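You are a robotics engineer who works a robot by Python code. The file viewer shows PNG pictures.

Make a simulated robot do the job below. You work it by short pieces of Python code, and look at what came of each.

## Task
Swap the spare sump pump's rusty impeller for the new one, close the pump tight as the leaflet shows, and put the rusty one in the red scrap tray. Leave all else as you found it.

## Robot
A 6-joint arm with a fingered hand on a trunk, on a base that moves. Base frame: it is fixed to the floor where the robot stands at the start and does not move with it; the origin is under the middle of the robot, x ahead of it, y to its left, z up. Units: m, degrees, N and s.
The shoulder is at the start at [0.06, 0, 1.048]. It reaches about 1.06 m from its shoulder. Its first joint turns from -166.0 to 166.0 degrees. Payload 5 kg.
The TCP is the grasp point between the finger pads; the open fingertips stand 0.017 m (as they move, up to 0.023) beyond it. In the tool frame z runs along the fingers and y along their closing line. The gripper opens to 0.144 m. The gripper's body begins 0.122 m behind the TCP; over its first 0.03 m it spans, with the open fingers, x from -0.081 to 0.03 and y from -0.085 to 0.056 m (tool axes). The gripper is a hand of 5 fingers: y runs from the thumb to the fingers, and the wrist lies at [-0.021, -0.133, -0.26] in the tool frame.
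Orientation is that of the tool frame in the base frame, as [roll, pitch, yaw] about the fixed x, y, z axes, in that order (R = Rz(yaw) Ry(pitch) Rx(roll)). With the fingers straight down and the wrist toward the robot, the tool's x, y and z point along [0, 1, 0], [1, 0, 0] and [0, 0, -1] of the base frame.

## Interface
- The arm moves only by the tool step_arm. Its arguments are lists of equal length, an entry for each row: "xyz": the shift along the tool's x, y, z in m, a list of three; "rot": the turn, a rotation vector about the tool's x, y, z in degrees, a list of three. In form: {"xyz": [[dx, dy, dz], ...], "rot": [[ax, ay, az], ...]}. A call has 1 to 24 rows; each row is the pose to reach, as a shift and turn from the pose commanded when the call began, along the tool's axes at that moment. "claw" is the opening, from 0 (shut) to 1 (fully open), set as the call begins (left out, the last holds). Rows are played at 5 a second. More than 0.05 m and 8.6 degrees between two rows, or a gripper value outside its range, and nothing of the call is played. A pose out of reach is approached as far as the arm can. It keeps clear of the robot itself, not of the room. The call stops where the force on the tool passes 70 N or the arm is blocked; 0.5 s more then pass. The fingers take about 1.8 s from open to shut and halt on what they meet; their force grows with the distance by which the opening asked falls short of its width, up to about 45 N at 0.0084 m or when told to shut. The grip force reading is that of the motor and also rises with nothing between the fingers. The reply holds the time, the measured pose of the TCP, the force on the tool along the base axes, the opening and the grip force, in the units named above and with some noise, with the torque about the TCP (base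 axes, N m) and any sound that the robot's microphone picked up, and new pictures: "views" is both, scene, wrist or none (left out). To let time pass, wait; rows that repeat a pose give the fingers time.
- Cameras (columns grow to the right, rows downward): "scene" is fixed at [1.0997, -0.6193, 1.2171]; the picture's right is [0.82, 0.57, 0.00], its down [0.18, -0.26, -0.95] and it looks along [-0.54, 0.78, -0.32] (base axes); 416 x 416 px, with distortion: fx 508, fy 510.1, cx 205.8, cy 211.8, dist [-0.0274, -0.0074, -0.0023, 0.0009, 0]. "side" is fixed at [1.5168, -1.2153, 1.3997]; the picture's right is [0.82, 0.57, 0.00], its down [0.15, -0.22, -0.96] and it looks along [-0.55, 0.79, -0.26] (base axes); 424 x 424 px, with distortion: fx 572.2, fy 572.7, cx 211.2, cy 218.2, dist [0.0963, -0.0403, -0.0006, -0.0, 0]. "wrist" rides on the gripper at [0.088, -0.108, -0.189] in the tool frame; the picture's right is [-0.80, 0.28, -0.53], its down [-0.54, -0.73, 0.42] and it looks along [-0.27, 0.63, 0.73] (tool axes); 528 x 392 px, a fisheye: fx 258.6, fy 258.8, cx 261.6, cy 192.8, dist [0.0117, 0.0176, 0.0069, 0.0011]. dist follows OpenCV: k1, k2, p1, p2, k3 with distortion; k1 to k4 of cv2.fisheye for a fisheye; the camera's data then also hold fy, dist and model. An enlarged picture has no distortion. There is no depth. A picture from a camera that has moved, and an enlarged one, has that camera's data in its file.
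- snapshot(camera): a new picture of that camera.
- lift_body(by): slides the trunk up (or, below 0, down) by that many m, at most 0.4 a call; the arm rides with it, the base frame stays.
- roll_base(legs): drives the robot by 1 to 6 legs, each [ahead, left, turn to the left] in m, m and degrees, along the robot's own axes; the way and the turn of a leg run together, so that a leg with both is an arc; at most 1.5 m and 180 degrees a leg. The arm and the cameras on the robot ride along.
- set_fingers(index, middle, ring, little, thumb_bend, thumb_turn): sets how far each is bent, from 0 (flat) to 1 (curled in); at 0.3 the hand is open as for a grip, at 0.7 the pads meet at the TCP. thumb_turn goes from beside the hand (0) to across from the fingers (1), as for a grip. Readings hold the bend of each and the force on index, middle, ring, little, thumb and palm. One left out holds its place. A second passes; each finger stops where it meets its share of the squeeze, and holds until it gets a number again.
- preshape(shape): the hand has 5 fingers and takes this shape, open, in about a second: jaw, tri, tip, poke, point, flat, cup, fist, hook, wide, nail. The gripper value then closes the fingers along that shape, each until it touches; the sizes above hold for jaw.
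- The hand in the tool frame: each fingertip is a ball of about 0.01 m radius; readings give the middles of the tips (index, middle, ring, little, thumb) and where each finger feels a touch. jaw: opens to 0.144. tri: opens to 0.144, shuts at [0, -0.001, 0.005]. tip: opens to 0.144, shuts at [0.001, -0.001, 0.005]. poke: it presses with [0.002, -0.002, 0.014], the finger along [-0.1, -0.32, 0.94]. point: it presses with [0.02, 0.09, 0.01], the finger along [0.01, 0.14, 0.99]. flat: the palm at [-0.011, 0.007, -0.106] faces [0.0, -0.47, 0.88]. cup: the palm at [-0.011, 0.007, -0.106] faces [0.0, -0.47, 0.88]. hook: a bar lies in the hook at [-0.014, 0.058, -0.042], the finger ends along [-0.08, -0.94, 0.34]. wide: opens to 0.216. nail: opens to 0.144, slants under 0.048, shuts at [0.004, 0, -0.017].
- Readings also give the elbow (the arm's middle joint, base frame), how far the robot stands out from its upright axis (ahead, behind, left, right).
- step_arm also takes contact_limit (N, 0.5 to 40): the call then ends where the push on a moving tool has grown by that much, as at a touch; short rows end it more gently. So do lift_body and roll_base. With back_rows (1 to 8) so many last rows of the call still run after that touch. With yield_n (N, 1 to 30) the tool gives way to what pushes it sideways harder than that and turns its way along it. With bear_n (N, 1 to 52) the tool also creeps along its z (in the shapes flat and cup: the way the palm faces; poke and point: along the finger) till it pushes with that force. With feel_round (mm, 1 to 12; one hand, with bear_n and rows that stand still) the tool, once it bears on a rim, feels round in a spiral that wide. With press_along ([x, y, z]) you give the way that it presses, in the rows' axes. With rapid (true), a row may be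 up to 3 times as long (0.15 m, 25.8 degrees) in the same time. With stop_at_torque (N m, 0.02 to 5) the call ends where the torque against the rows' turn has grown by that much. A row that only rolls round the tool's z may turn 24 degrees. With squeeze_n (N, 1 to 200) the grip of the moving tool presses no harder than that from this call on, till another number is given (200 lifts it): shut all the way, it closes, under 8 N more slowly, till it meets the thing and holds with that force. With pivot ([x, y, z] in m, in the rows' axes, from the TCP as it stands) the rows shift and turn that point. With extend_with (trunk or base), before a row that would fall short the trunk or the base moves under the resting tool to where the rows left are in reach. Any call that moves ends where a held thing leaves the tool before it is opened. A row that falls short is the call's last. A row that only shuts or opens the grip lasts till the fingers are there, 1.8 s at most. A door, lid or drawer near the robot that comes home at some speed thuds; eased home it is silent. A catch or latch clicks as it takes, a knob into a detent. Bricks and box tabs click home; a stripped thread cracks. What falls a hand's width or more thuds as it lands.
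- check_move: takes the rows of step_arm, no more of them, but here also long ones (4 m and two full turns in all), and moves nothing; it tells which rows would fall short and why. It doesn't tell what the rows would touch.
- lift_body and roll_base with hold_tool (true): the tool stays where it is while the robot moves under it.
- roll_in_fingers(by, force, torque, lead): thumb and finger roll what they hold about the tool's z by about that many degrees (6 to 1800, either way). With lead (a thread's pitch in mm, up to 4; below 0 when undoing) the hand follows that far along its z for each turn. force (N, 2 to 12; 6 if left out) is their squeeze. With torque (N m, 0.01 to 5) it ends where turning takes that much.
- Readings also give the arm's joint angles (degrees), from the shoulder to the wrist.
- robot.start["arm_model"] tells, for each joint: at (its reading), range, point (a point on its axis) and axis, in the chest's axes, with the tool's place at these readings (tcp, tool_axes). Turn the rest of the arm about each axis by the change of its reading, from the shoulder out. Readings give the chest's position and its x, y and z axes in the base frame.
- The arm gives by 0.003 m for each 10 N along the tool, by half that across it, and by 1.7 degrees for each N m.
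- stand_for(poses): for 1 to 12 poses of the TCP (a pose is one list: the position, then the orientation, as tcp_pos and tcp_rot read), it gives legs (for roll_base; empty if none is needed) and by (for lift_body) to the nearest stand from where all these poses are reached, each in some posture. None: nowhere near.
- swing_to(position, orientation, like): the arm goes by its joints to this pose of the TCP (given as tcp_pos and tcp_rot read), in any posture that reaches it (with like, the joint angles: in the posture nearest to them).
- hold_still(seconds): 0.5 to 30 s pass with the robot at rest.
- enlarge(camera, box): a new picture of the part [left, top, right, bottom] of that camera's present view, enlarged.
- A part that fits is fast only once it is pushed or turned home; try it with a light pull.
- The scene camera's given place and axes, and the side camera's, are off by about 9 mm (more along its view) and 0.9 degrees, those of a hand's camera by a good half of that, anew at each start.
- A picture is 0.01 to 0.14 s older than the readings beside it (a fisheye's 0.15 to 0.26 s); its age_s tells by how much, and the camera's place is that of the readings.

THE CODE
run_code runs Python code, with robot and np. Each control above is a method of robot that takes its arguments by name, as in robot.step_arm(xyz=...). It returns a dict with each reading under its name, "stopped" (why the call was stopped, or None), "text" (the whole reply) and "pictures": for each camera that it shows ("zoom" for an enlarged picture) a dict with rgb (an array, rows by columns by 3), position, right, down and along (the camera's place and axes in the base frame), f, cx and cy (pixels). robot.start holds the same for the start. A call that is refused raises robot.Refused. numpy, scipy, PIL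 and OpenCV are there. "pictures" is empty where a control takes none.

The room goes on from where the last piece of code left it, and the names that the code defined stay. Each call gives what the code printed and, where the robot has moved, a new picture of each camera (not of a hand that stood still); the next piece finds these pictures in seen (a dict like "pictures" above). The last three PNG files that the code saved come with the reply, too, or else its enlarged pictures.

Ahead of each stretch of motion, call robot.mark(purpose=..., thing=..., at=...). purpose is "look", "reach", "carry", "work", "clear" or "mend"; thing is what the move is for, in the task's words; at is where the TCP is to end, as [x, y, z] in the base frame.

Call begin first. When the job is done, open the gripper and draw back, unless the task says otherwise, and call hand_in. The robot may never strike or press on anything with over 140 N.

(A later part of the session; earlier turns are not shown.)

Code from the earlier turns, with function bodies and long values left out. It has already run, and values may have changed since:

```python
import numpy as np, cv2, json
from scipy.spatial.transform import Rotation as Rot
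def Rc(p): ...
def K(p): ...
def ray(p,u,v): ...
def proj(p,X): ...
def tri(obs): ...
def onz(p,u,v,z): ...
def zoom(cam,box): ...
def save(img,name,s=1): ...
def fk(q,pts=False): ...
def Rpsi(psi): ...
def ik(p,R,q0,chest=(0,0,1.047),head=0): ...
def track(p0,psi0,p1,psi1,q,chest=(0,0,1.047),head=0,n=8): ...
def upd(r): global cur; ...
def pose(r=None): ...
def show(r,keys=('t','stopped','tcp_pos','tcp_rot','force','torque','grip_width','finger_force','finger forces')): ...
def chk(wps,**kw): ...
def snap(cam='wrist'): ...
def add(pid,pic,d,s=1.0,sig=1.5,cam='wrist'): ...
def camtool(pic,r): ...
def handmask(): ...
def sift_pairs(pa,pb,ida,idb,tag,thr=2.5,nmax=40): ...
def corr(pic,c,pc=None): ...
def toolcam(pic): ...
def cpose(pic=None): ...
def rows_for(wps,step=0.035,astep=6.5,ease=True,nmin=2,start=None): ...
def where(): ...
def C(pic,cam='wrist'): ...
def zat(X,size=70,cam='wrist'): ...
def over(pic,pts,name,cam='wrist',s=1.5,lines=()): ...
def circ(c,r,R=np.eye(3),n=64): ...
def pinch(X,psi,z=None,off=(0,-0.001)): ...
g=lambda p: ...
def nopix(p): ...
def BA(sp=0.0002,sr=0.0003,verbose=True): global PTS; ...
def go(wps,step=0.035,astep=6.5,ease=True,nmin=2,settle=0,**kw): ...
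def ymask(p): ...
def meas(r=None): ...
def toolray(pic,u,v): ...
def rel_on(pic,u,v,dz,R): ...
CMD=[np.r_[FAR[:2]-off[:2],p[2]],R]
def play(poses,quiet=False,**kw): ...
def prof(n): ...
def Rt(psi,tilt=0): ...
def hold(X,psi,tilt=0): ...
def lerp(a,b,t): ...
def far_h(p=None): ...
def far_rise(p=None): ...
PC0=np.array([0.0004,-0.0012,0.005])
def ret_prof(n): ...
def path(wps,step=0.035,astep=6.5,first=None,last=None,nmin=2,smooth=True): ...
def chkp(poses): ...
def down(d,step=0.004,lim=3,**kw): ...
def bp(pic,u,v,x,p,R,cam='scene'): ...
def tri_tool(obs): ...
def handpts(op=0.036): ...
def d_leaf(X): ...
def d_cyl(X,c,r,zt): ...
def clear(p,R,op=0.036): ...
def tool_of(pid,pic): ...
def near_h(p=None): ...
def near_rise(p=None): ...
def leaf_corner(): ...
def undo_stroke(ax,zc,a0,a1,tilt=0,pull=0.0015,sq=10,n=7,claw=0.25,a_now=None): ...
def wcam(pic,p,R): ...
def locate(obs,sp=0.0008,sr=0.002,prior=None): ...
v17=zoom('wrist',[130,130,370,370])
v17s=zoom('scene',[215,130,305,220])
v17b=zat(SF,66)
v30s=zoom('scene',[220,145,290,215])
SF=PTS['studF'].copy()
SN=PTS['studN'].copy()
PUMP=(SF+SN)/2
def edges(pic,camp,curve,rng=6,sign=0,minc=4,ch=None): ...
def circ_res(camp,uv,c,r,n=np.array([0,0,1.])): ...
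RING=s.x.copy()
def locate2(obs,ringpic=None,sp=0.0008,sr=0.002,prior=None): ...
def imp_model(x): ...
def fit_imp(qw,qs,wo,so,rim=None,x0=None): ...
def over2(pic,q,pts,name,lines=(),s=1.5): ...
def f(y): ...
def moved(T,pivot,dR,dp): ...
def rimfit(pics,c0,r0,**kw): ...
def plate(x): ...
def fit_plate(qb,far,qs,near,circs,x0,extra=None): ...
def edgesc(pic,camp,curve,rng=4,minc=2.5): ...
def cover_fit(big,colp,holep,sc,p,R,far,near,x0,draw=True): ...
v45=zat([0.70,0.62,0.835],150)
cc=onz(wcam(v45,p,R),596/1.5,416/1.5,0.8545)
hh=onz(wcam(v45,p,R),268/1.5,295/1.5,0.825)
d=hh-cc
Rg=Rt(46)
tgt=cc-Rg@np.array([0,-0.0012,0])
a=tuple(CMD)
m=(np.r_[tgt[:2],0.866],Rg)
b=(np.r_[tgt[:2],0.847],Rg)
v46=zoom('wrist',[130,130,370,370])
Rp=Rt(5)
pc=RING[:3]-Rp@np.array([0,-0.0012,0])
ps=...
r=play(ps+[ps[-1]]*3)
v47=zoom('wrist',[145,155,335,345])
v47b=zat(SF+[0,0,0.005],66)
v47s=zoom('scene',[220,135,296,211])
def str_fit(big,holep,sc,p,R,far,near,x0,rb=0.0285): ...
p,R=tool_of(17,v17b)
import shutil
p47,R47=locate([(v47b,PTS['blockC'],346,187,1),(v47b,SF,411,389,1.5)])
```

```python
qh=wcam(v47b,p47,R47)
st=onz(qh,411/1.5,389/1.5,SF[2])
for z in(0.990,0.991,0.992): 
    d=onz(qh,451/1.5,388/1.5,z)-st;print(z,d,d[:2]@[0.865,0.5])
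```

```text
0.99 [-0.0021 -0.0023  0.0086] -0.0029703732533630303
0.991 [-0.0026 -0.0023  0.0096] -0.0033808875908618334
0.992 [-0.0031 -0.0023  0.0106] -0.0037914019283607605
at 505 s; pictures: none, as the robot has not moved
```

```python
CMD[0],CMD[1]=p47.copy(),R47.copy()
dR=Rot.from_euler('z',-0.6,degrees=True).as_matrix()
a=tuple(CMD);b=moved(a,np.r_[PUMP[:2],0.991],dR,np.array([0.0013,0.0022,-0.0015]));c=(b[0]-[0,0,0.004],b[1])
r=play([b,c,c,c,c]);print(r['fingertips']);where()
v48=zoom('wrist',[145,155,335,345]);v48b=zat(SF+[0,0,0.003],66);v48s=zoom('scene',[220,135,296,211])
over(v48s,[SN,SF],'c.png','scene',2);over(v48b,[],'b.png');print(CMD[0],meas()[0])
```

```text
t: 505.9 | stopped: None | tcp_pos: [0.6222, 0.2009, 1.0066] | tcp_rot: [179.9, 0.2, 94.4] | force: [0.9, -0.6, -1.1] | mean force: [0.14, -0.27, -0.58] | torque: [-0.01, -0.02, 0.03] | grip_width: 0.0491 | finger_force: 12.0 | finger forces: [5.2, 4.9, 0.0, 0.1, 9.7, 0.0]
[[0.0122, 0.0326, 0.0061], [-0.013, 0.0343, 0.0051], [-0.0349, -0.0067, -0.0931], [-0.0535, -0.007, -0.1004], [-0.001, -0.0367, 0.0035]]
cam-pose [0.6222 0.2015 1.0069] [179.87   0.12  94.42] psi 4.42
[0.6227 0.2019 1.0071] [0.6222 0.2012 1.0068]
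at 506 s; pictures: scene, wrist, side, c.png, b.png
```

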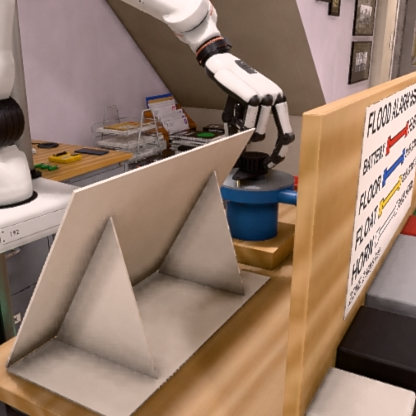

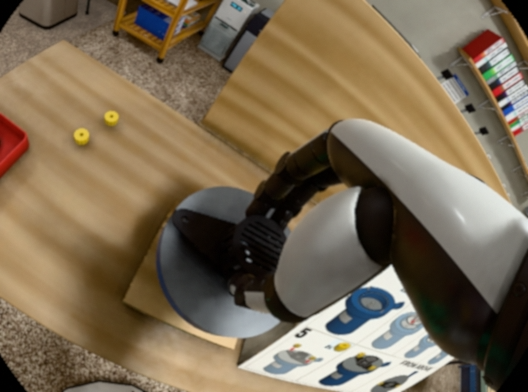

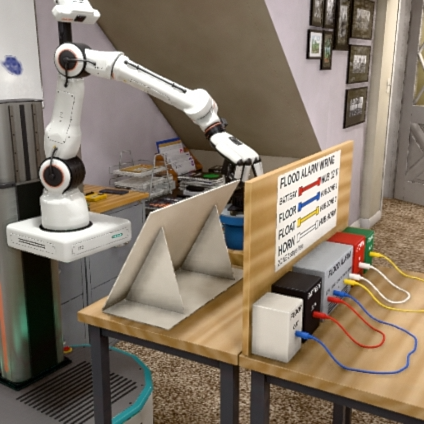

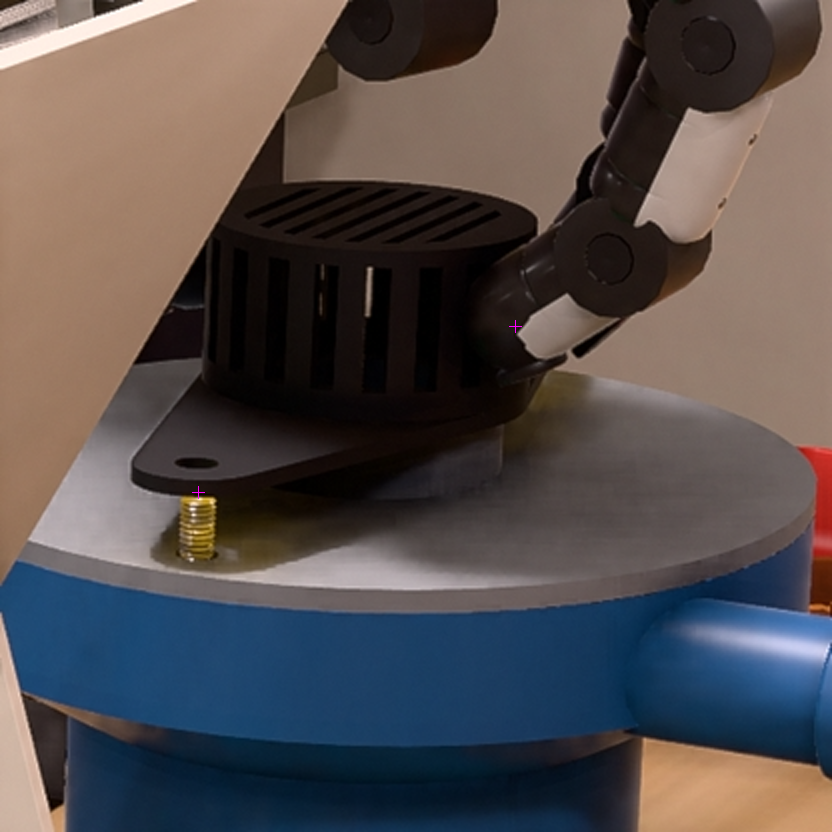

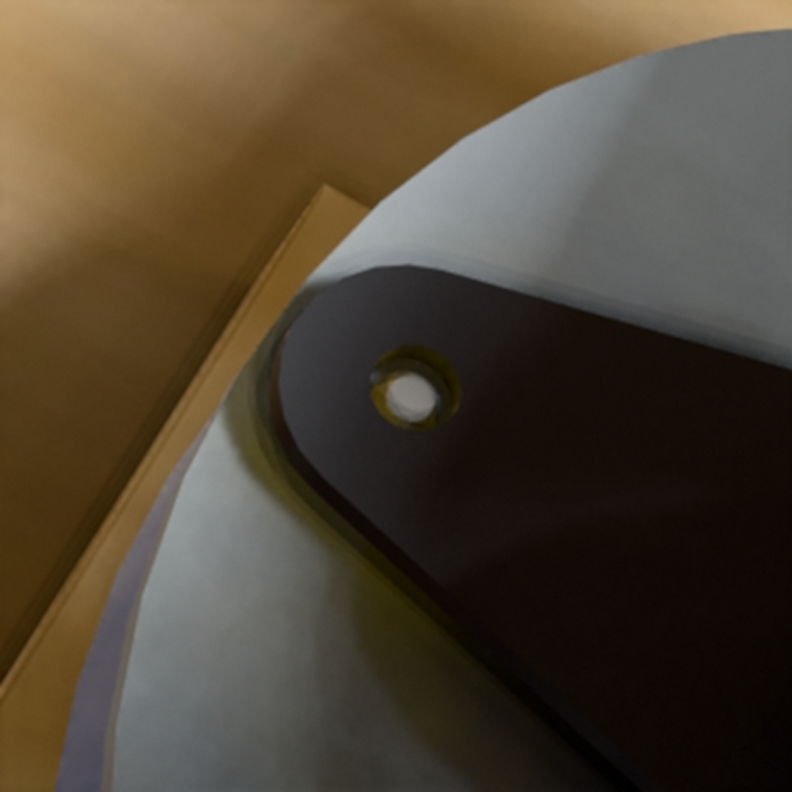

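```python
dR=Rot.from_euler('z',-0.25,degrees=True).as_matrix()
a=tuple(CMD);b=moved(a,np.r_[PUMP[:2],0.985],dR,np.array([0.0006,0.0,0]));z0=meas()[0][2]
r=play([b]+[(b[0]-[0,0,z],b[1]) for z in np.linspace(0.0012,0.015,9)],contact_limit=3);where();print('went',z0-meas()[0][2],r['fingertips'])
v49b=zat(SF,66);v49s=zoom('scene',[220,140,296,216])
over(v49b,[SF],'a.png');over(v49s,[],'c.png','scene',2)
```

```text
t: 508.3 | stopped: None | tcp_pos: [0.6234, 0.2004, 0.9949] | tcp_rot: [179.9, 0.2, 94.4] | force: [-1.3, -0.1, 2.4] | mean force: None | torque: [-0.02, -0.01, -0.04] | grip_width: 0.0497 | finger_force: 11.3 | finger forces: [5.0, 5.3, 0.0, 0.0, 10.4, 0.1]
cam-pose [0.6229 0.2    0.9946] [179.94   0.03  94.41] psi 4.41
went 0.012042709928284046 [[0.0122, 0.0326, 0.0061], [-0.013, 0.0343, 0.0051], [-0.0354, -0.0057, -0.0932], [-0.0535, -0.007, -0.1004], [-0.001, -0.0373, 0.0038]]
at 508 s; pictures: scene, wrist, side, a.png, c.png
```

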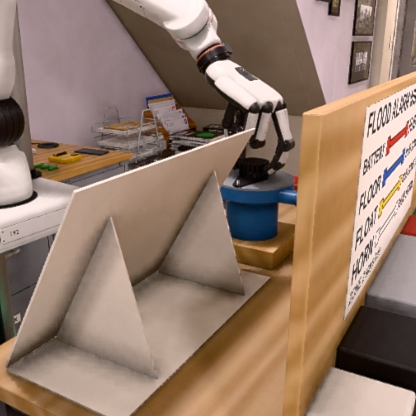

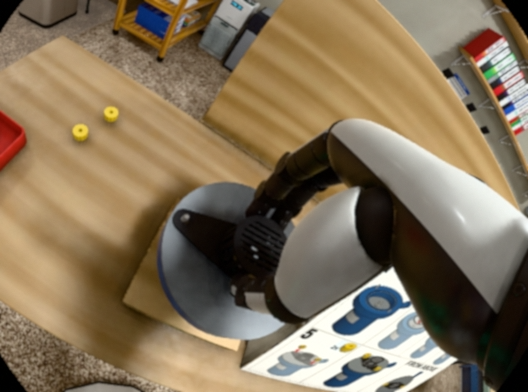

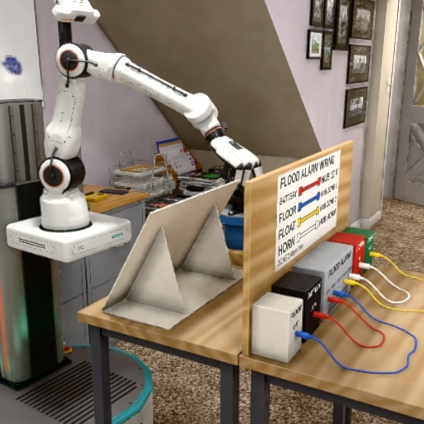

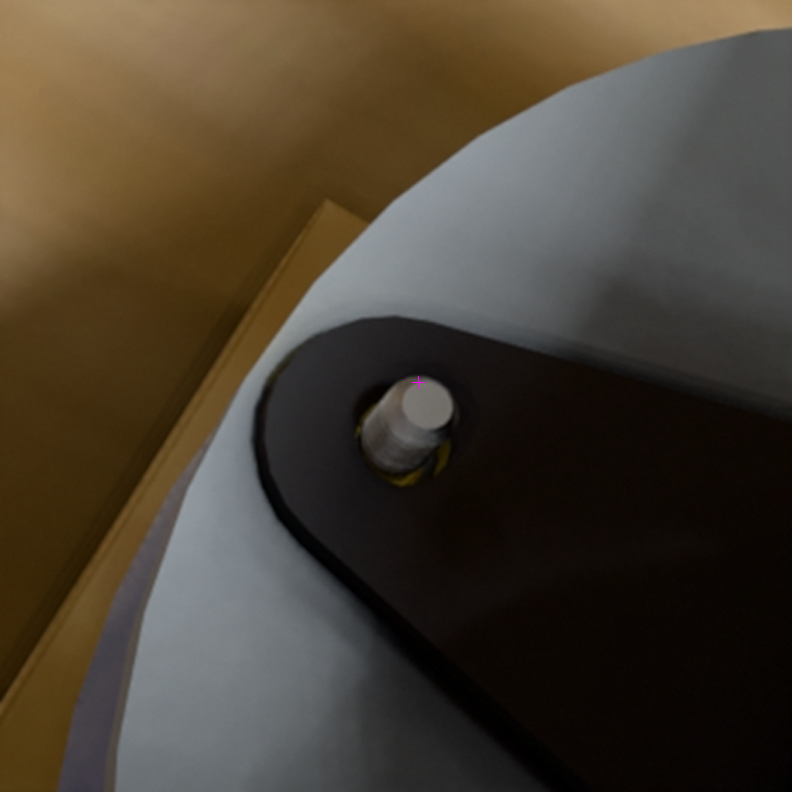

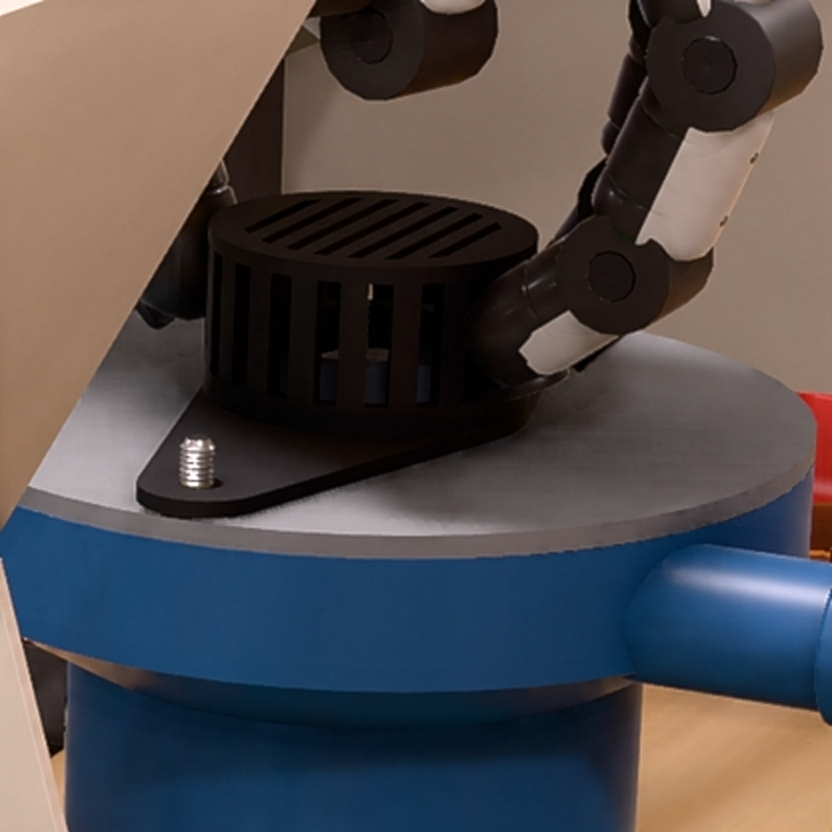

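```python
robot.mark(purpose='clear',thing='strainer',at=[0.623,0.205,1.045])
p,R=CMD[0].copy(),CMD[1];p=p+[0,0,0.001]
r=play([(p,R),(p+[0,0,0.003],R),(p+[0,0,0.018],R),(p+[0,0.001,0.04],R),(p+[0,0.005,0.052],R)],claw=0.50)
robot.mark(purpose='reach',thing='first yellow nut',at=[0.691,0.479,0.839])
r=upd(robot.preshape(shape='tip'))
v50s=zoom('scene',[220,140,296,216])
NAp=PTS['nutA'].copy();NBp=PTS['nutB'].copy()
ps=path([(np.array([0.65,0.33,1.04]),Rt(20)),(np.array([0.685,0.46,0.94]),Rt(42)),hold([*NAp[:2],0.89],46),(*hold([*NAp[:2],0.858],46),0.018)])
chkp(ps)
r=play(ps+[ps[-1]]*3,claw=0.26);print(r['fingertips']);where()
v51=zat(NAp,66)
over(v50s,[],'c.png','scene',2);over(v51,[NAp],'a.png');print(CMD[0],meas()[0])
```

```text
t: 509.8 | stopped: None | tcp_pos: [0.6232, 0.2087, 1.0452] | tcp_rot: [179.9, -0.1, 94.1] | force: [0.8, 0.0, 0.8] | mean force: None | torque: [0.01, -0.03, -0.04] | grip_width: 0.0712 | finger_force: 0.1 | finger forces: [0.0, 0.1, 0.1, 0.1, 0.0, 0.0]
every row is in reach
t: 514.1 | stopped: None | tcp_pos: [0.691, 0.4782, 0.8638] | tcp_rot: [-180.0, 0.1, 135.9] | force: [-0.1, 0.3, 0.6] | mean force: [0.08, 0.01, -0.09] | torque: [-0.02, -0.01, -0.01] | grip_width: 0.0382 | finger_force: 0.1 | finger forces: [0.0, 0.0, 0.1, 0.1, 0.1, 0.0]
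[[-0.0007, 0.0279, 0.0034], [-0.0127, -0.0053, -0.0669], [-0.0359, -0.0102, -0.0781], [-0.0516, -0.0109, -0.0879], [0.0004, -0.0299, 0.0038]]
cam-pose [0.6906 0.4794 0.8634] [-179.96   -0.06  135.87] psi 45.87
[0.6915 0.4791 0.863 ] [0.6908 0.4788 0.8636]
at 514 s; pictures: scene, wrist, side, c.png, a.png
```

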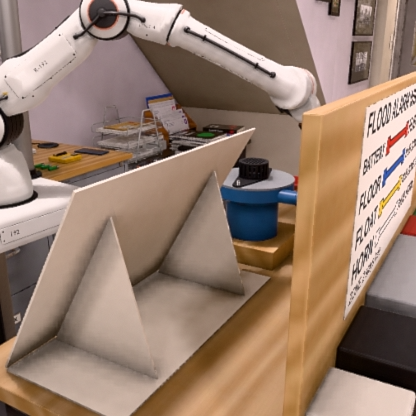

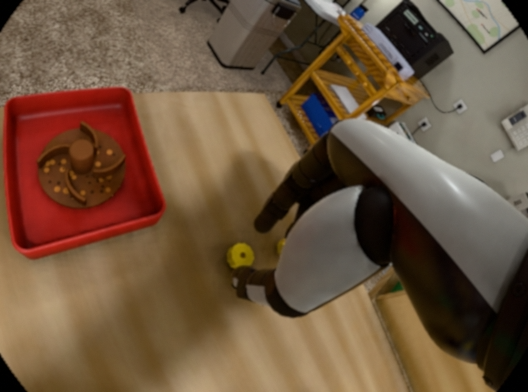

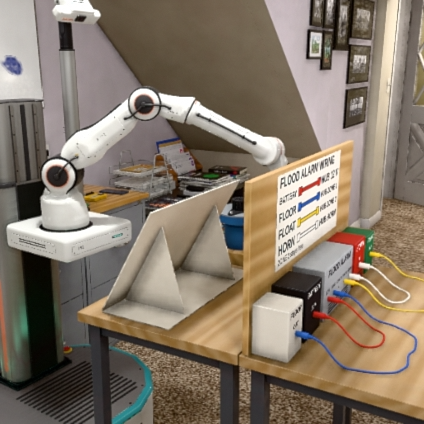

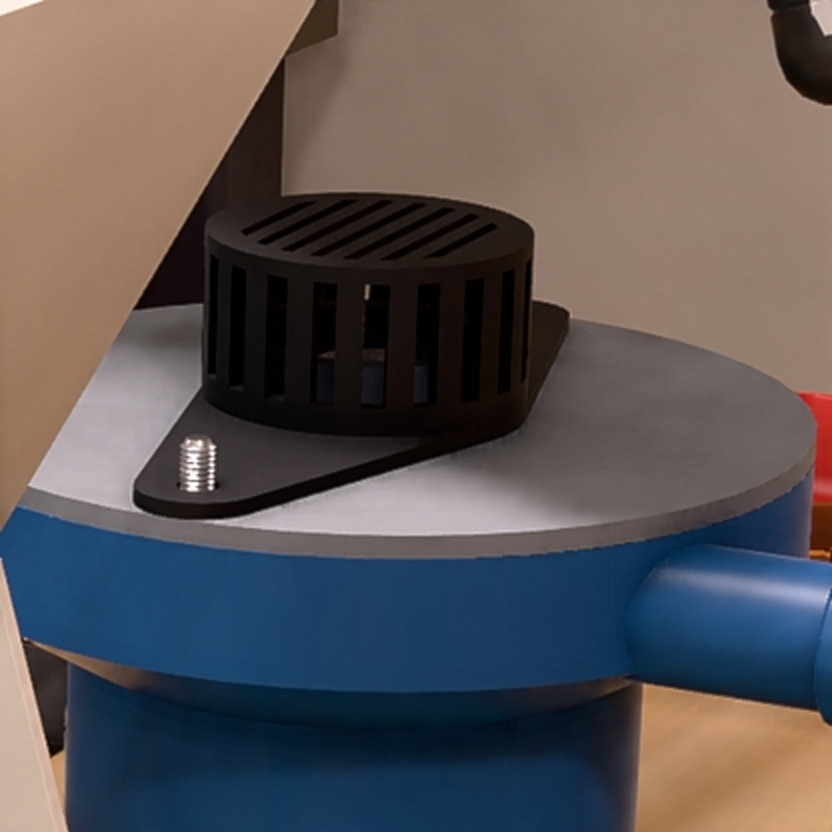

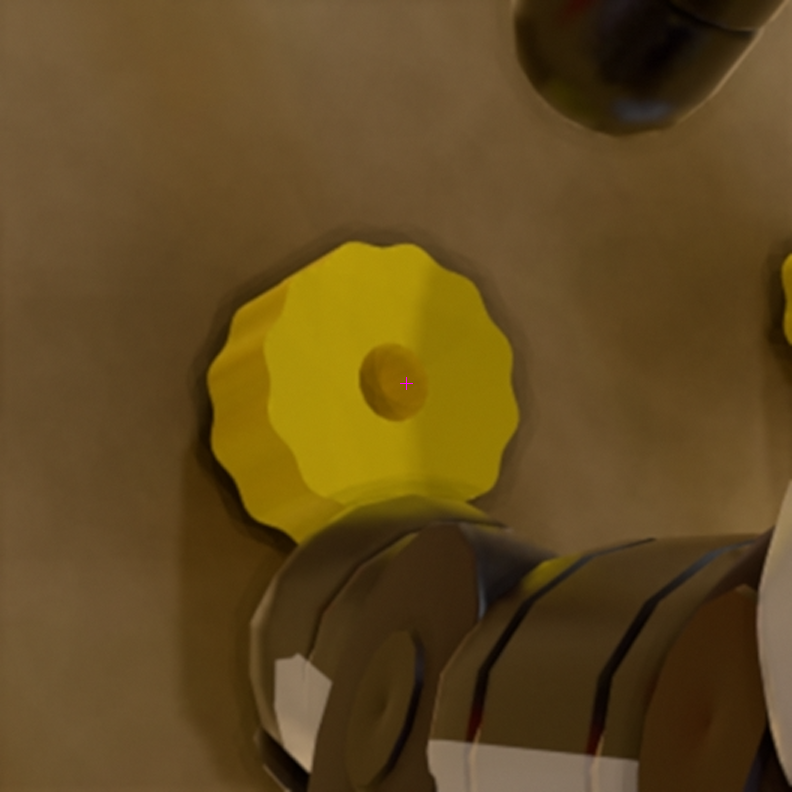

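```python
p,R=locate([(v51,NAp,393,382,1)],sp=0.001);CMD[0],CMD[1]=p,R
a=tuple(CMD);m=hold([*NAp[:2],0.846],46);b=hold([*NAp[:2],0.8338],46)
r=play([lerp(a,m,.5),m]+[lerp(m,b,t) for t in np.linspace(0,1,5)[1:]],contact_limit=2.5,claw=0.235);where()
r=play([tuple(CMD)]*3,claw=0,squeeze_n=10);print(r['fingertips']);where()
v52=zat(NAp,66);over(v52,[NAp],'a.png')
```

```text
locate dp [0.0006 0.0002 0.0004] dr [ 0. -0.  0.] res [ 0.1 -0.1]
t: 515.9 | stopped: None | tcp_pos: [0.6917, 0.4799, 0.8373] | tcp_rot: [-180.0, 0.1, 135.9] | force: [-0.3, 0.0, 0.4] | mean force: None | torque: [-0.01, -0.05, 0.03] | grip_width: 0.0351 | finger_force: 0.0 | finger forces: [0.1, 0.1, 0.1, 0.0, 0.1, 0.1]
cam-pose [0.6935 0.4801 0.8366] [-179.97   -0.01  135.83] psi 45.83
t: 517.8 | stopped: None | tcp_pos: [0.6917, 0.4799, 0.8374] | tcp_rot: [-180.0, 0.1, 135.9] | force: [0.1, -0.2, -0.7] | mean force: [-0.03, 0.16, 0.23] | torque: [-0.03, 0.03, 0.05] | grip_width: 0.0215 | finger_force: 9.7 | finger forces: [8.3, 0.0, 0.1, 0.1, 8.4, 0.0]
[[0.0007, 0.0192, 0.0043], [-0.0123, -0.0058, -0.0785], [-0.0353, -0.0095, -0.0905], [-0.0528, -0.009, -0.0981], [0.0011, -0.0219, 0.0043]]
cam-pose [0.6935 0.48   0.8368] [-179.99   -0.01  135.82] psi 45.82
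at 518 s; pictures: scene, wrist, side, a.png
```

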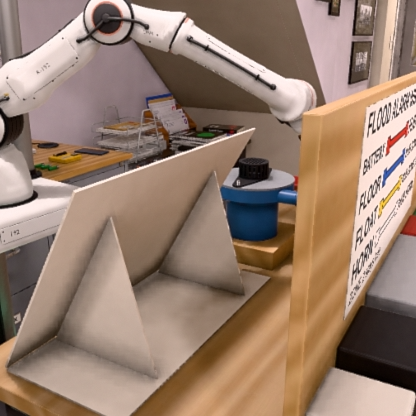

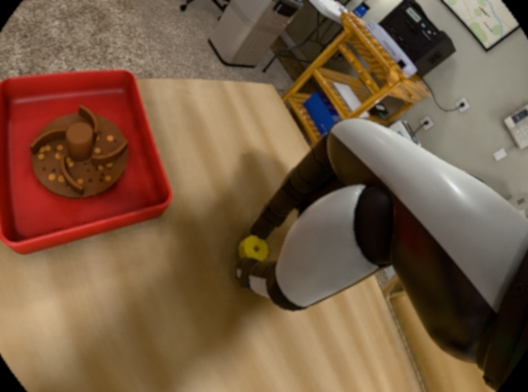

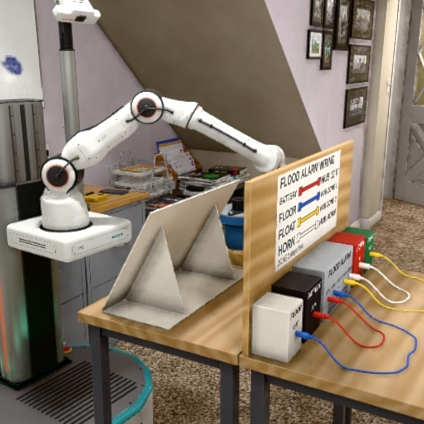

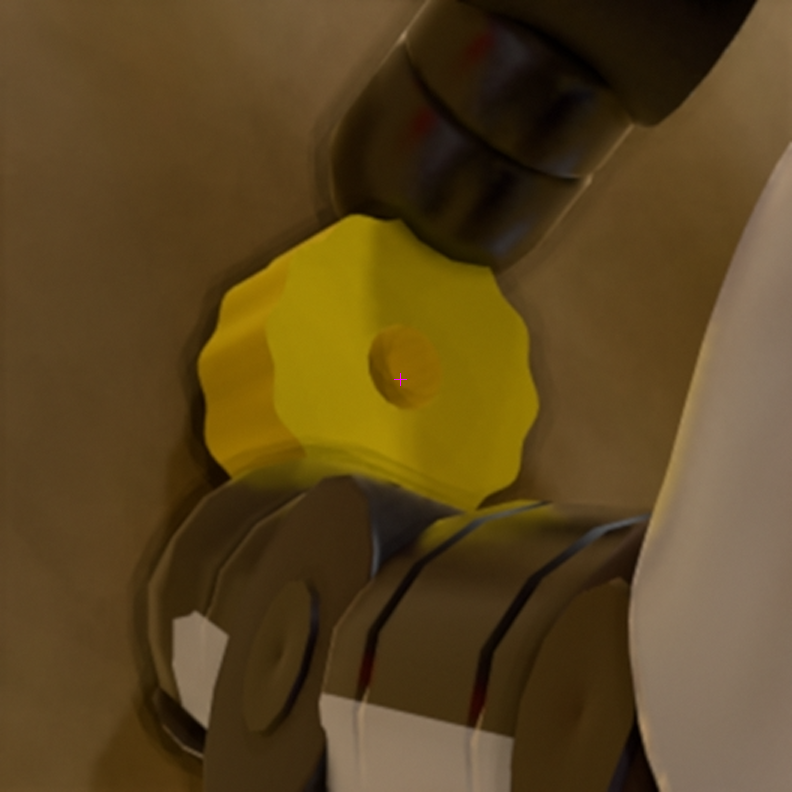

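```python
robot.mark(purpose='carry',thing='first yellow nut',at=[0.617,0.268,0.994])
p,R=CMD[0].copy(),CMD[1]
ps=path([(p+[0,0,0.025],R,0.014),(np.array([0.675,0.43,0.97]),Rt(45)),(np.array([0.64,0.33,1.035]),Rt(44)),hold([*SF[:2],1.028],44),(*hold([*SF[:2],1.004],44),0.012)])
chkp(ps)
r=play(ps+[ps[-1]]*3);print(r['fingertips']);where()
v53=zat(np.r_[SF[:2],0.997],70);v53s=zoom('scene',[232,130,302,200]);v53w=zat(np.r_[PUMP[:2],0.97],190);v53n=zat(SN,66)
over(v53,[SF],'a.png');over(v53s,[SF],'c.png','scene',2);over(v53n,[SN],'b.png');print(CMD[0],meas()[0])
```

```text
every row is in reach
t: 521.3 | stopped: None | tcp_pos: [0.6173, 0.2676, 1.0085] | tcp_rot: [179.8, -0.1, 134.2] | force: [1.1, 0.6, 0.3] | mean force: [0.3, 0.14, -0.26] | torque: [-0.02, -0.01, -0.03] | grip_width: 0.0207 | finger_force: 10.2 | finger forces: [8.4, 0.0, 0.1, 0.0, 8.4, 0.0]
[[0.0015, 0.019, 0.0056], [-0.0124, -0.0025, -0.0828], [-0.0357, -0.0057, -0.0928], [-0.0532, -0.0081, -0.0999], [0.0013, -0.0208, 0.0045]]
cam-pose [0.619  0.2681 1.0077] [179.77  -0.08 134.16] psi 44.16
[0.6167 0.2683 1.009 ] [0.6182 0.2678 1.0081]
at 521 s; pictures: scene, wrist, side, a.png, c.png, b.png
```

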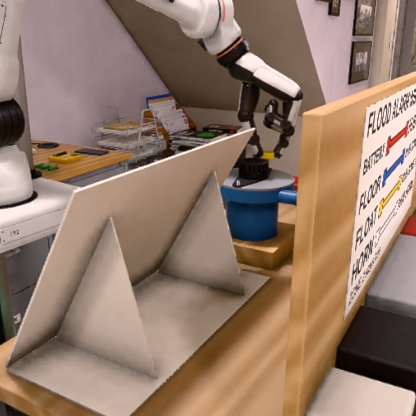

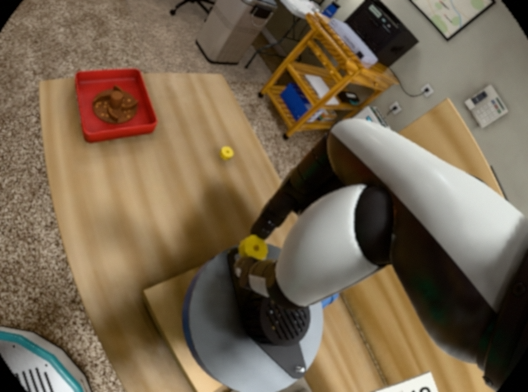

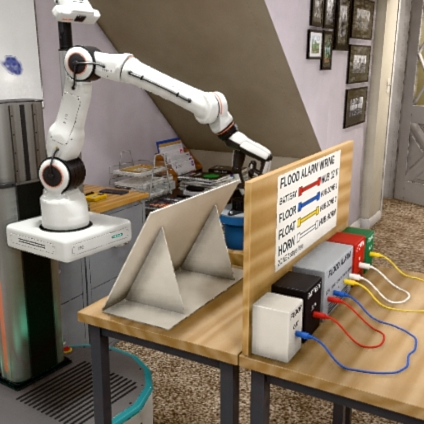

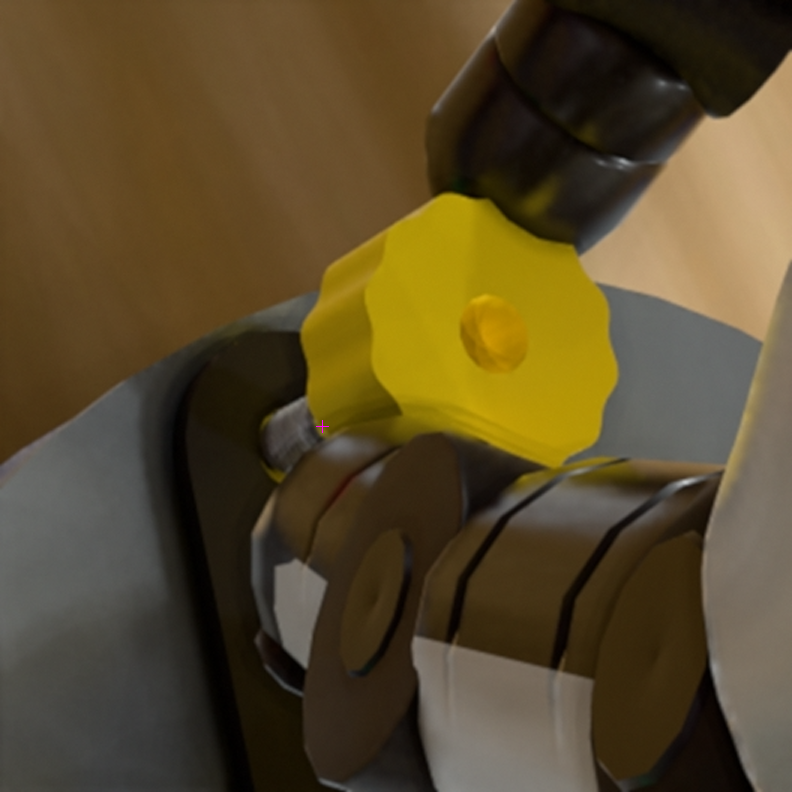

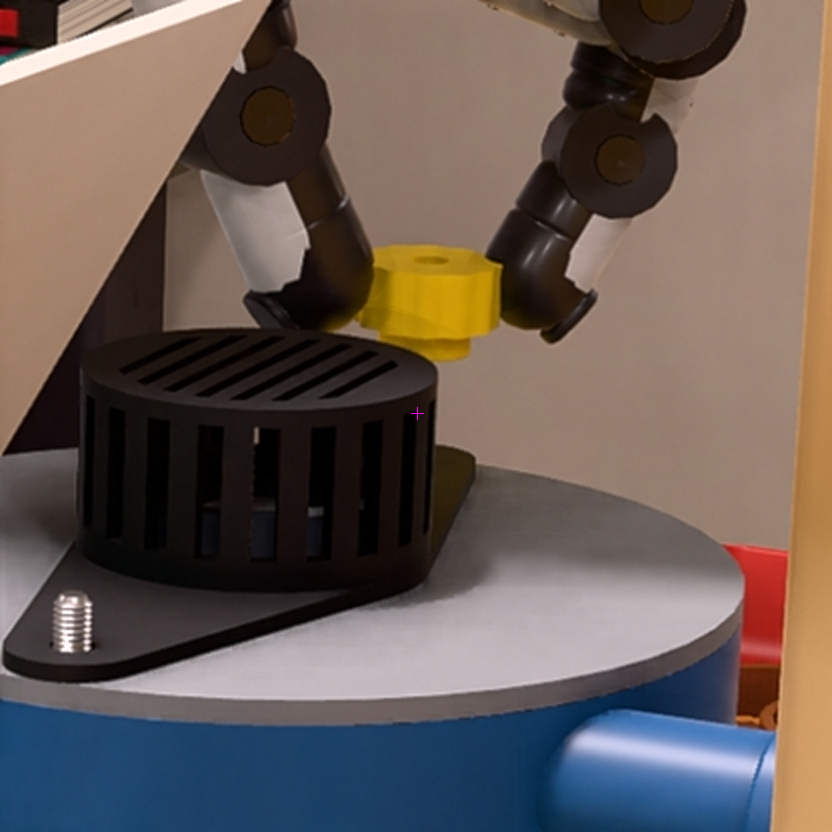

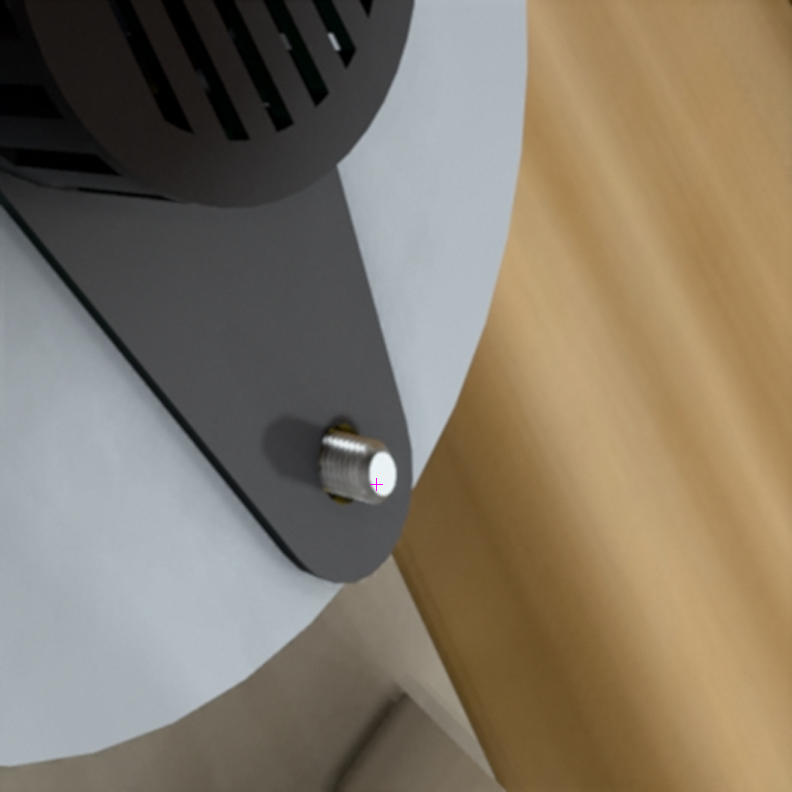

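```python
p53,R53=locate([(v53n,SN,383,473,1),(v53,np.r_[SF[:2],0.9735],290,443,2)])
qw=wcam(v53,p53,R53);qs=C(v53s,'scene')
T,e=tri([(qw,494/1.5,334/1.5),(qs,431/2,260/2)]);print(T,e,T-SF,'in tool',R53.T@(T-p53))
# scene-only offset across the view, using the stud as seen earlier
u_st=proj(qs,np.r_[SF[:2],T[2]])[0]*2;print(u_st,proj(C(v30s,'scene'),SF)*2)
def nutlines(T,n):
    Rn=Rot.align_vectors([n],[[0,0,1]])[0].as_matrix()
    return [circ(T,0.0122,Rn),circ(T,0.003,Rn),circ(T-0.011*n,0.0122,Rn),circ(T-0.016*n,0.008,Rn)]
n=np.array([0.03,0.0,1]);n/=np.linalg.norm(n)
over2(v53,qw,[SF,np.r_[SF[:2],0.9735]],'a.png',nutlines(T,n));over2(v53s,qs,[],'c.png',nutlines(T,n),2)
```

```text
locate dp [-0.0005  0.0001 -0.0001] dr [ 0.05  0.01 -0.09] res [-0.4  0.3  0.5 -0.5]
[0.617  0.2681 1.0079] [0.0001, 0.0001] [0.0014 0.0003 0.0265] in tool [ 0.0006 -0.0004  0.0001]
[422.189  259.5511] [[559.2787 235.5106]]
at 521 s; pictures: a.png, c.png
```

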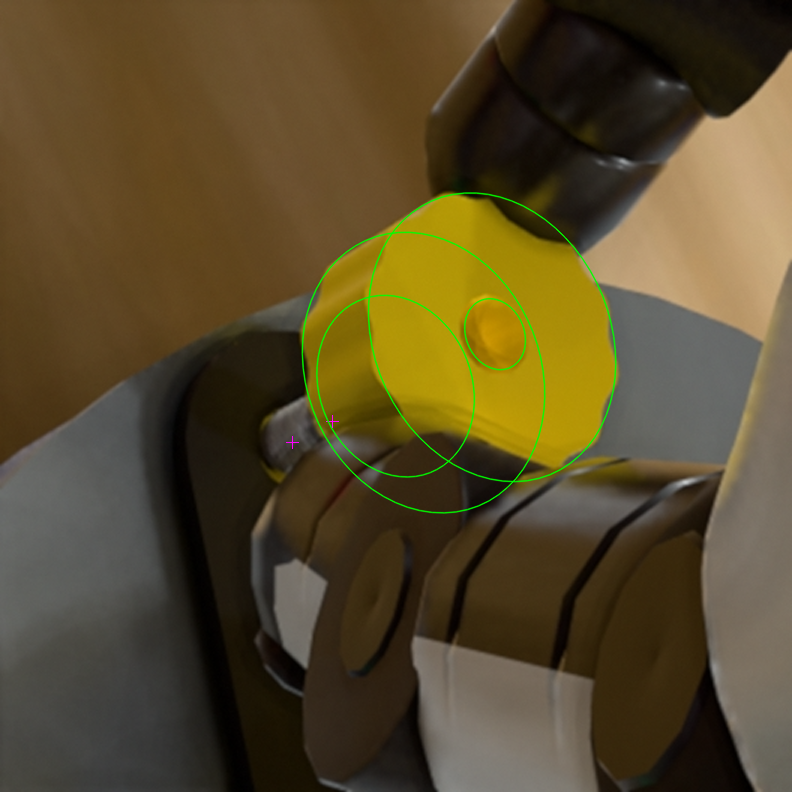

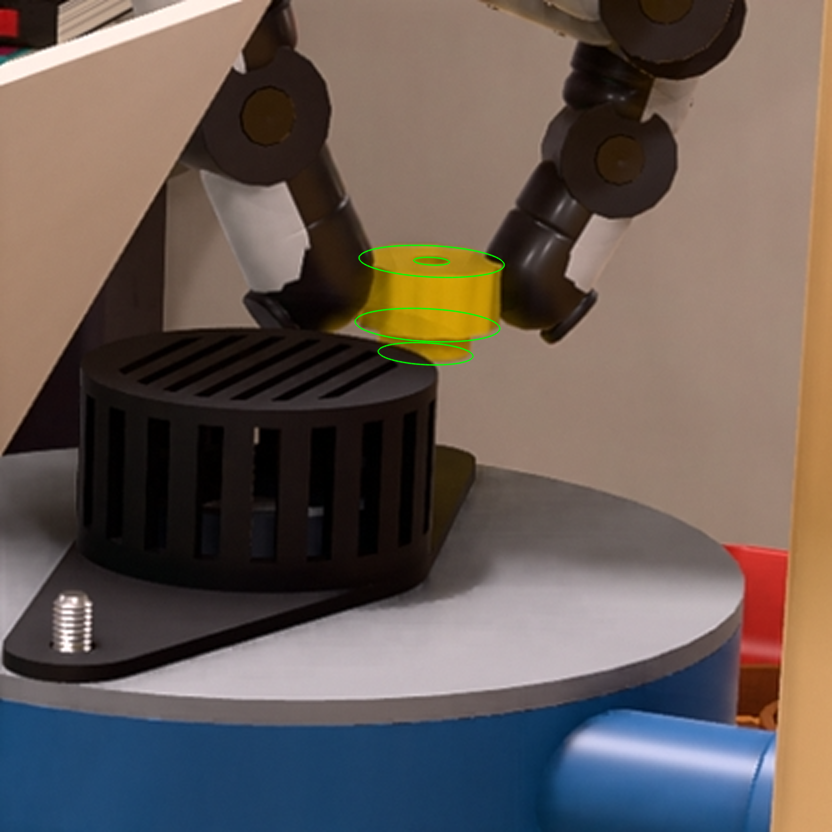

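```python
CMD[0],CMD[1]=p53.copy(),R53.copy()
piv=T-0.0155*n
dR=Rot.from_rotvec(np.radians([0,-1.5,0])).as_matrix()
a=tuple(CMD);b=moved(a,piv,dR,np.r_[SF[:2]-piv[:2],0]);z0=meas()[0][2]
r=play([(b[0]-[0,0,z],b[1]) for z in(0.002,0.005,0.008,0.010,0.012,0.0135,0.015,0.0165,0.018)],contact_limit=2.5);where();print('went',z0-meas()[0][2],r['fingertips'])
v54=zat(np.r_[SF[:2],0.99],70);v54s=zoom('scene',[228,130,308,210]);print('rise',far_rise(v54s))
over(v54,[np.r_[SF[:2],0.9931]],'a.png');over(v54s,[np.r_[SF[:2],0.9931]],'c.png','scene',2)
```

```text
t: 523.8 | stopped: stopped in row 9: the force on the tool changed by as much as was asked; the commanded pose now lies on the row's line, as far along as the tool got | tcp_pos: [0.6157, 0.2674, 0.9916] | tcp_rot: [178.7, 0.6, 134.2] | force: [-0.9, -2.0, 1.3] | mean force: None | torque: [-0.01, 0.03, 0.01] | grip_width: 0.0207 | finger_force: 10.5 | finger forces: [8.1, 0.0, 0.0, 0.0, 9.8, 0.0]
cam-pose [0.617  0.2672 0.9929] [178.61   0.63 134.26] psi 44.26
went 0.01587580488974416 [[0.0015, 0.019, 0.0056], [-0.0124, -0.0025, -0.0828], [-0.0357, -0.0057, -0.0928], [-0.0532, -0.0081, -0.0999], [0.0013, -0.0208, 0.0045]]
rise 0.004024058536962579
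at 524 s; pictures: scene, wrist, side, a.png, c.png
```

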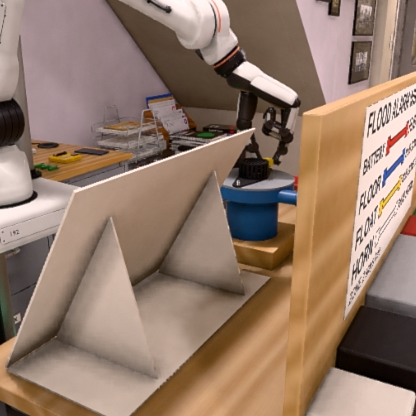

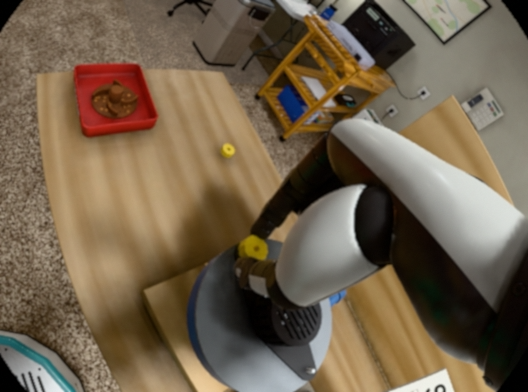

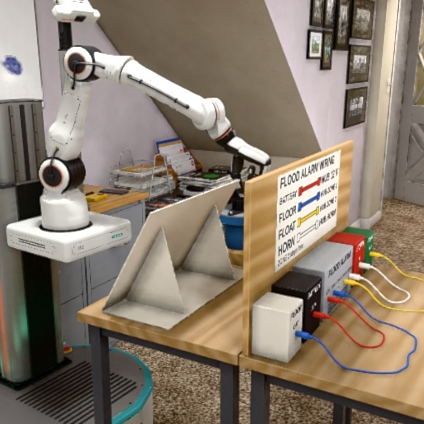

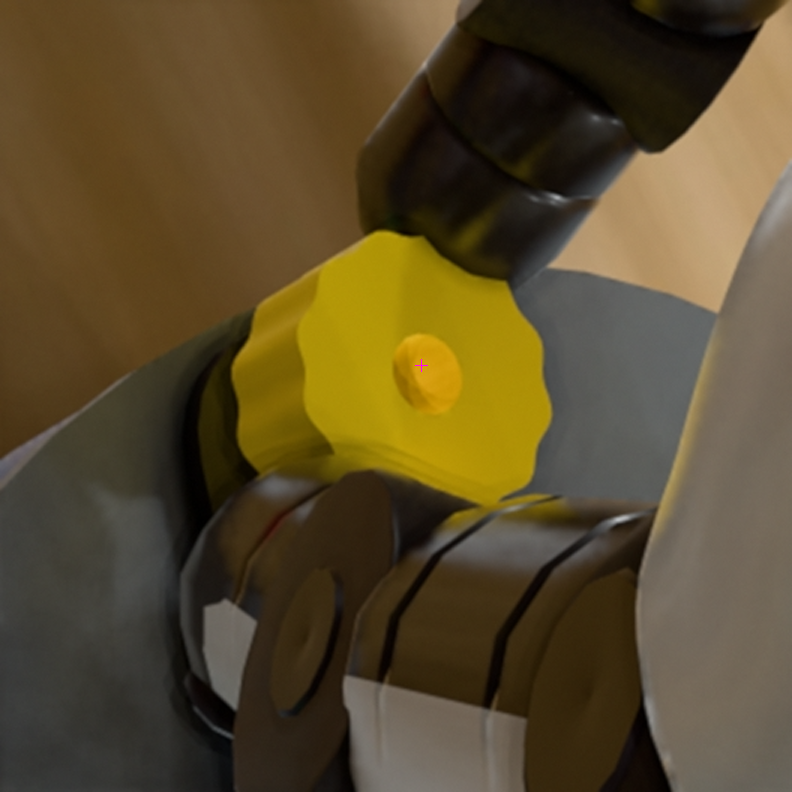

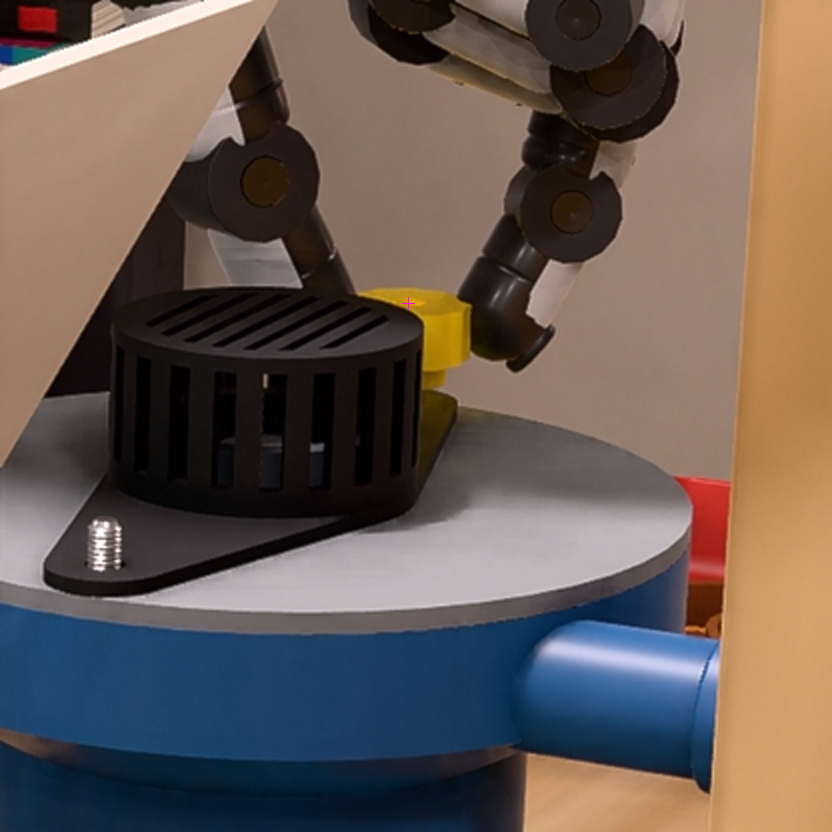

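```python
robot.mark(purpose='work',thing='first yellow nut',at=[0.617,0.268,0.989])
cn=CMD[0]+CMD[1]@np.array([0.0006,-0.0004,0.005]);AXf=cn[:2]+[-0.0002,-0.0004];print(cn)
ZOFF=cn[2]-(0.9891+0.004-0.005)   # believed minus true height
print(ZOFF)
def spin(T,ax,deg,dp):
    return moved(T,np.r_[ax,0],Rot.from_euler('z',deg,degrees=True).as_matrix(),np.array(dp,float))
a=(CMD[0]+[-0.0002,-0.0004,0],CMD[1])
ps=[spin(a,AXf,-80*t,[0,0,-0.0006*min(1,3*t)-0.00022*t]) for t in prof(11)]
r=play(ps);print(r['fingertips'])
v55=zat(np.r_[SF[:2],0.99],70)
def back(ax,zc,a_from,a_to,tilt=0,n=7,claw=0.25):
    a=(CMD[0].copy(),CMD[1].copy());c0=a[0]+a[1]@PC0;R0=Rt(a_from,tilt);dq=Rot.from_matrix(a[1]@R0.T).as_rotvec();out=[]
    for t in ret_prof(n):
        R=Rt(a_from+(a_to-a_from)*t,tilt);R=Rot.from_rotvec(dq*(1-t)).as_matrix()@R
        out.append((c0*(1-t)+np.r_[ax,zc]*t-R@PC0,R))
    return play(out,claw=claw,quiet=True)
r=back(AXf,0.9891+0.0038-0.0045,-36,46,n=12);show(r)
v55s=zoom('scene',[228,130,308,210]);print('rise',far_rise(v55s));v55b=zat(np.r_[SF[:2],0.99],70)
over(v55,[],'a.png');over(v55b,[np.r_[SF[:2],0.9929]],'b.png');over(v55s,[],'c.png','scene',2)
```

```text
[0.6158 0.2675 0.9872]
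-0.000880662733198978
t: 526.3 | stopped: None | tcp_pos: [0.6155, 0.2669, 0.9914] | tcp_rot: [178.4, 0.3, 54.0] | force: [2.2, 0.2, 1.5] | mean force: None | torque: [0.0, 0.03, -0.03] | grip_width: 0.0202 | finger_force: 10.2 | finger forces: [9.4, 0.1, 0.0, 0.0, 8.4, 0.1]
[[0.0015, 0.019, 0.0056], [-0.0124, -0.0025, -0.0828], [-0.0357, -0.0057, -0.0928], [-0.0532, -0.0081, -0.0999], [0.0013, -0.0208, 0.0045]]
t: 529.0 | stopped: None | tcp_pos: [0.6161, 0.2678, 0.9925] | tcp_rot: [-179.8, 0.6, 135.9] | force: [-1.1, 0.7, -0.3] | torque: [0.0, -0.03, -0.01] | grip_width: 0.0379 | finger_force: 0.0 | finger forces: [0.0, 0.0, 0.0, 0.0, 0.0, 0.0]
rise 0.003756872486854317
at 529 s; pictures: scene, wrist, side, a.png, b.png, c.png
```

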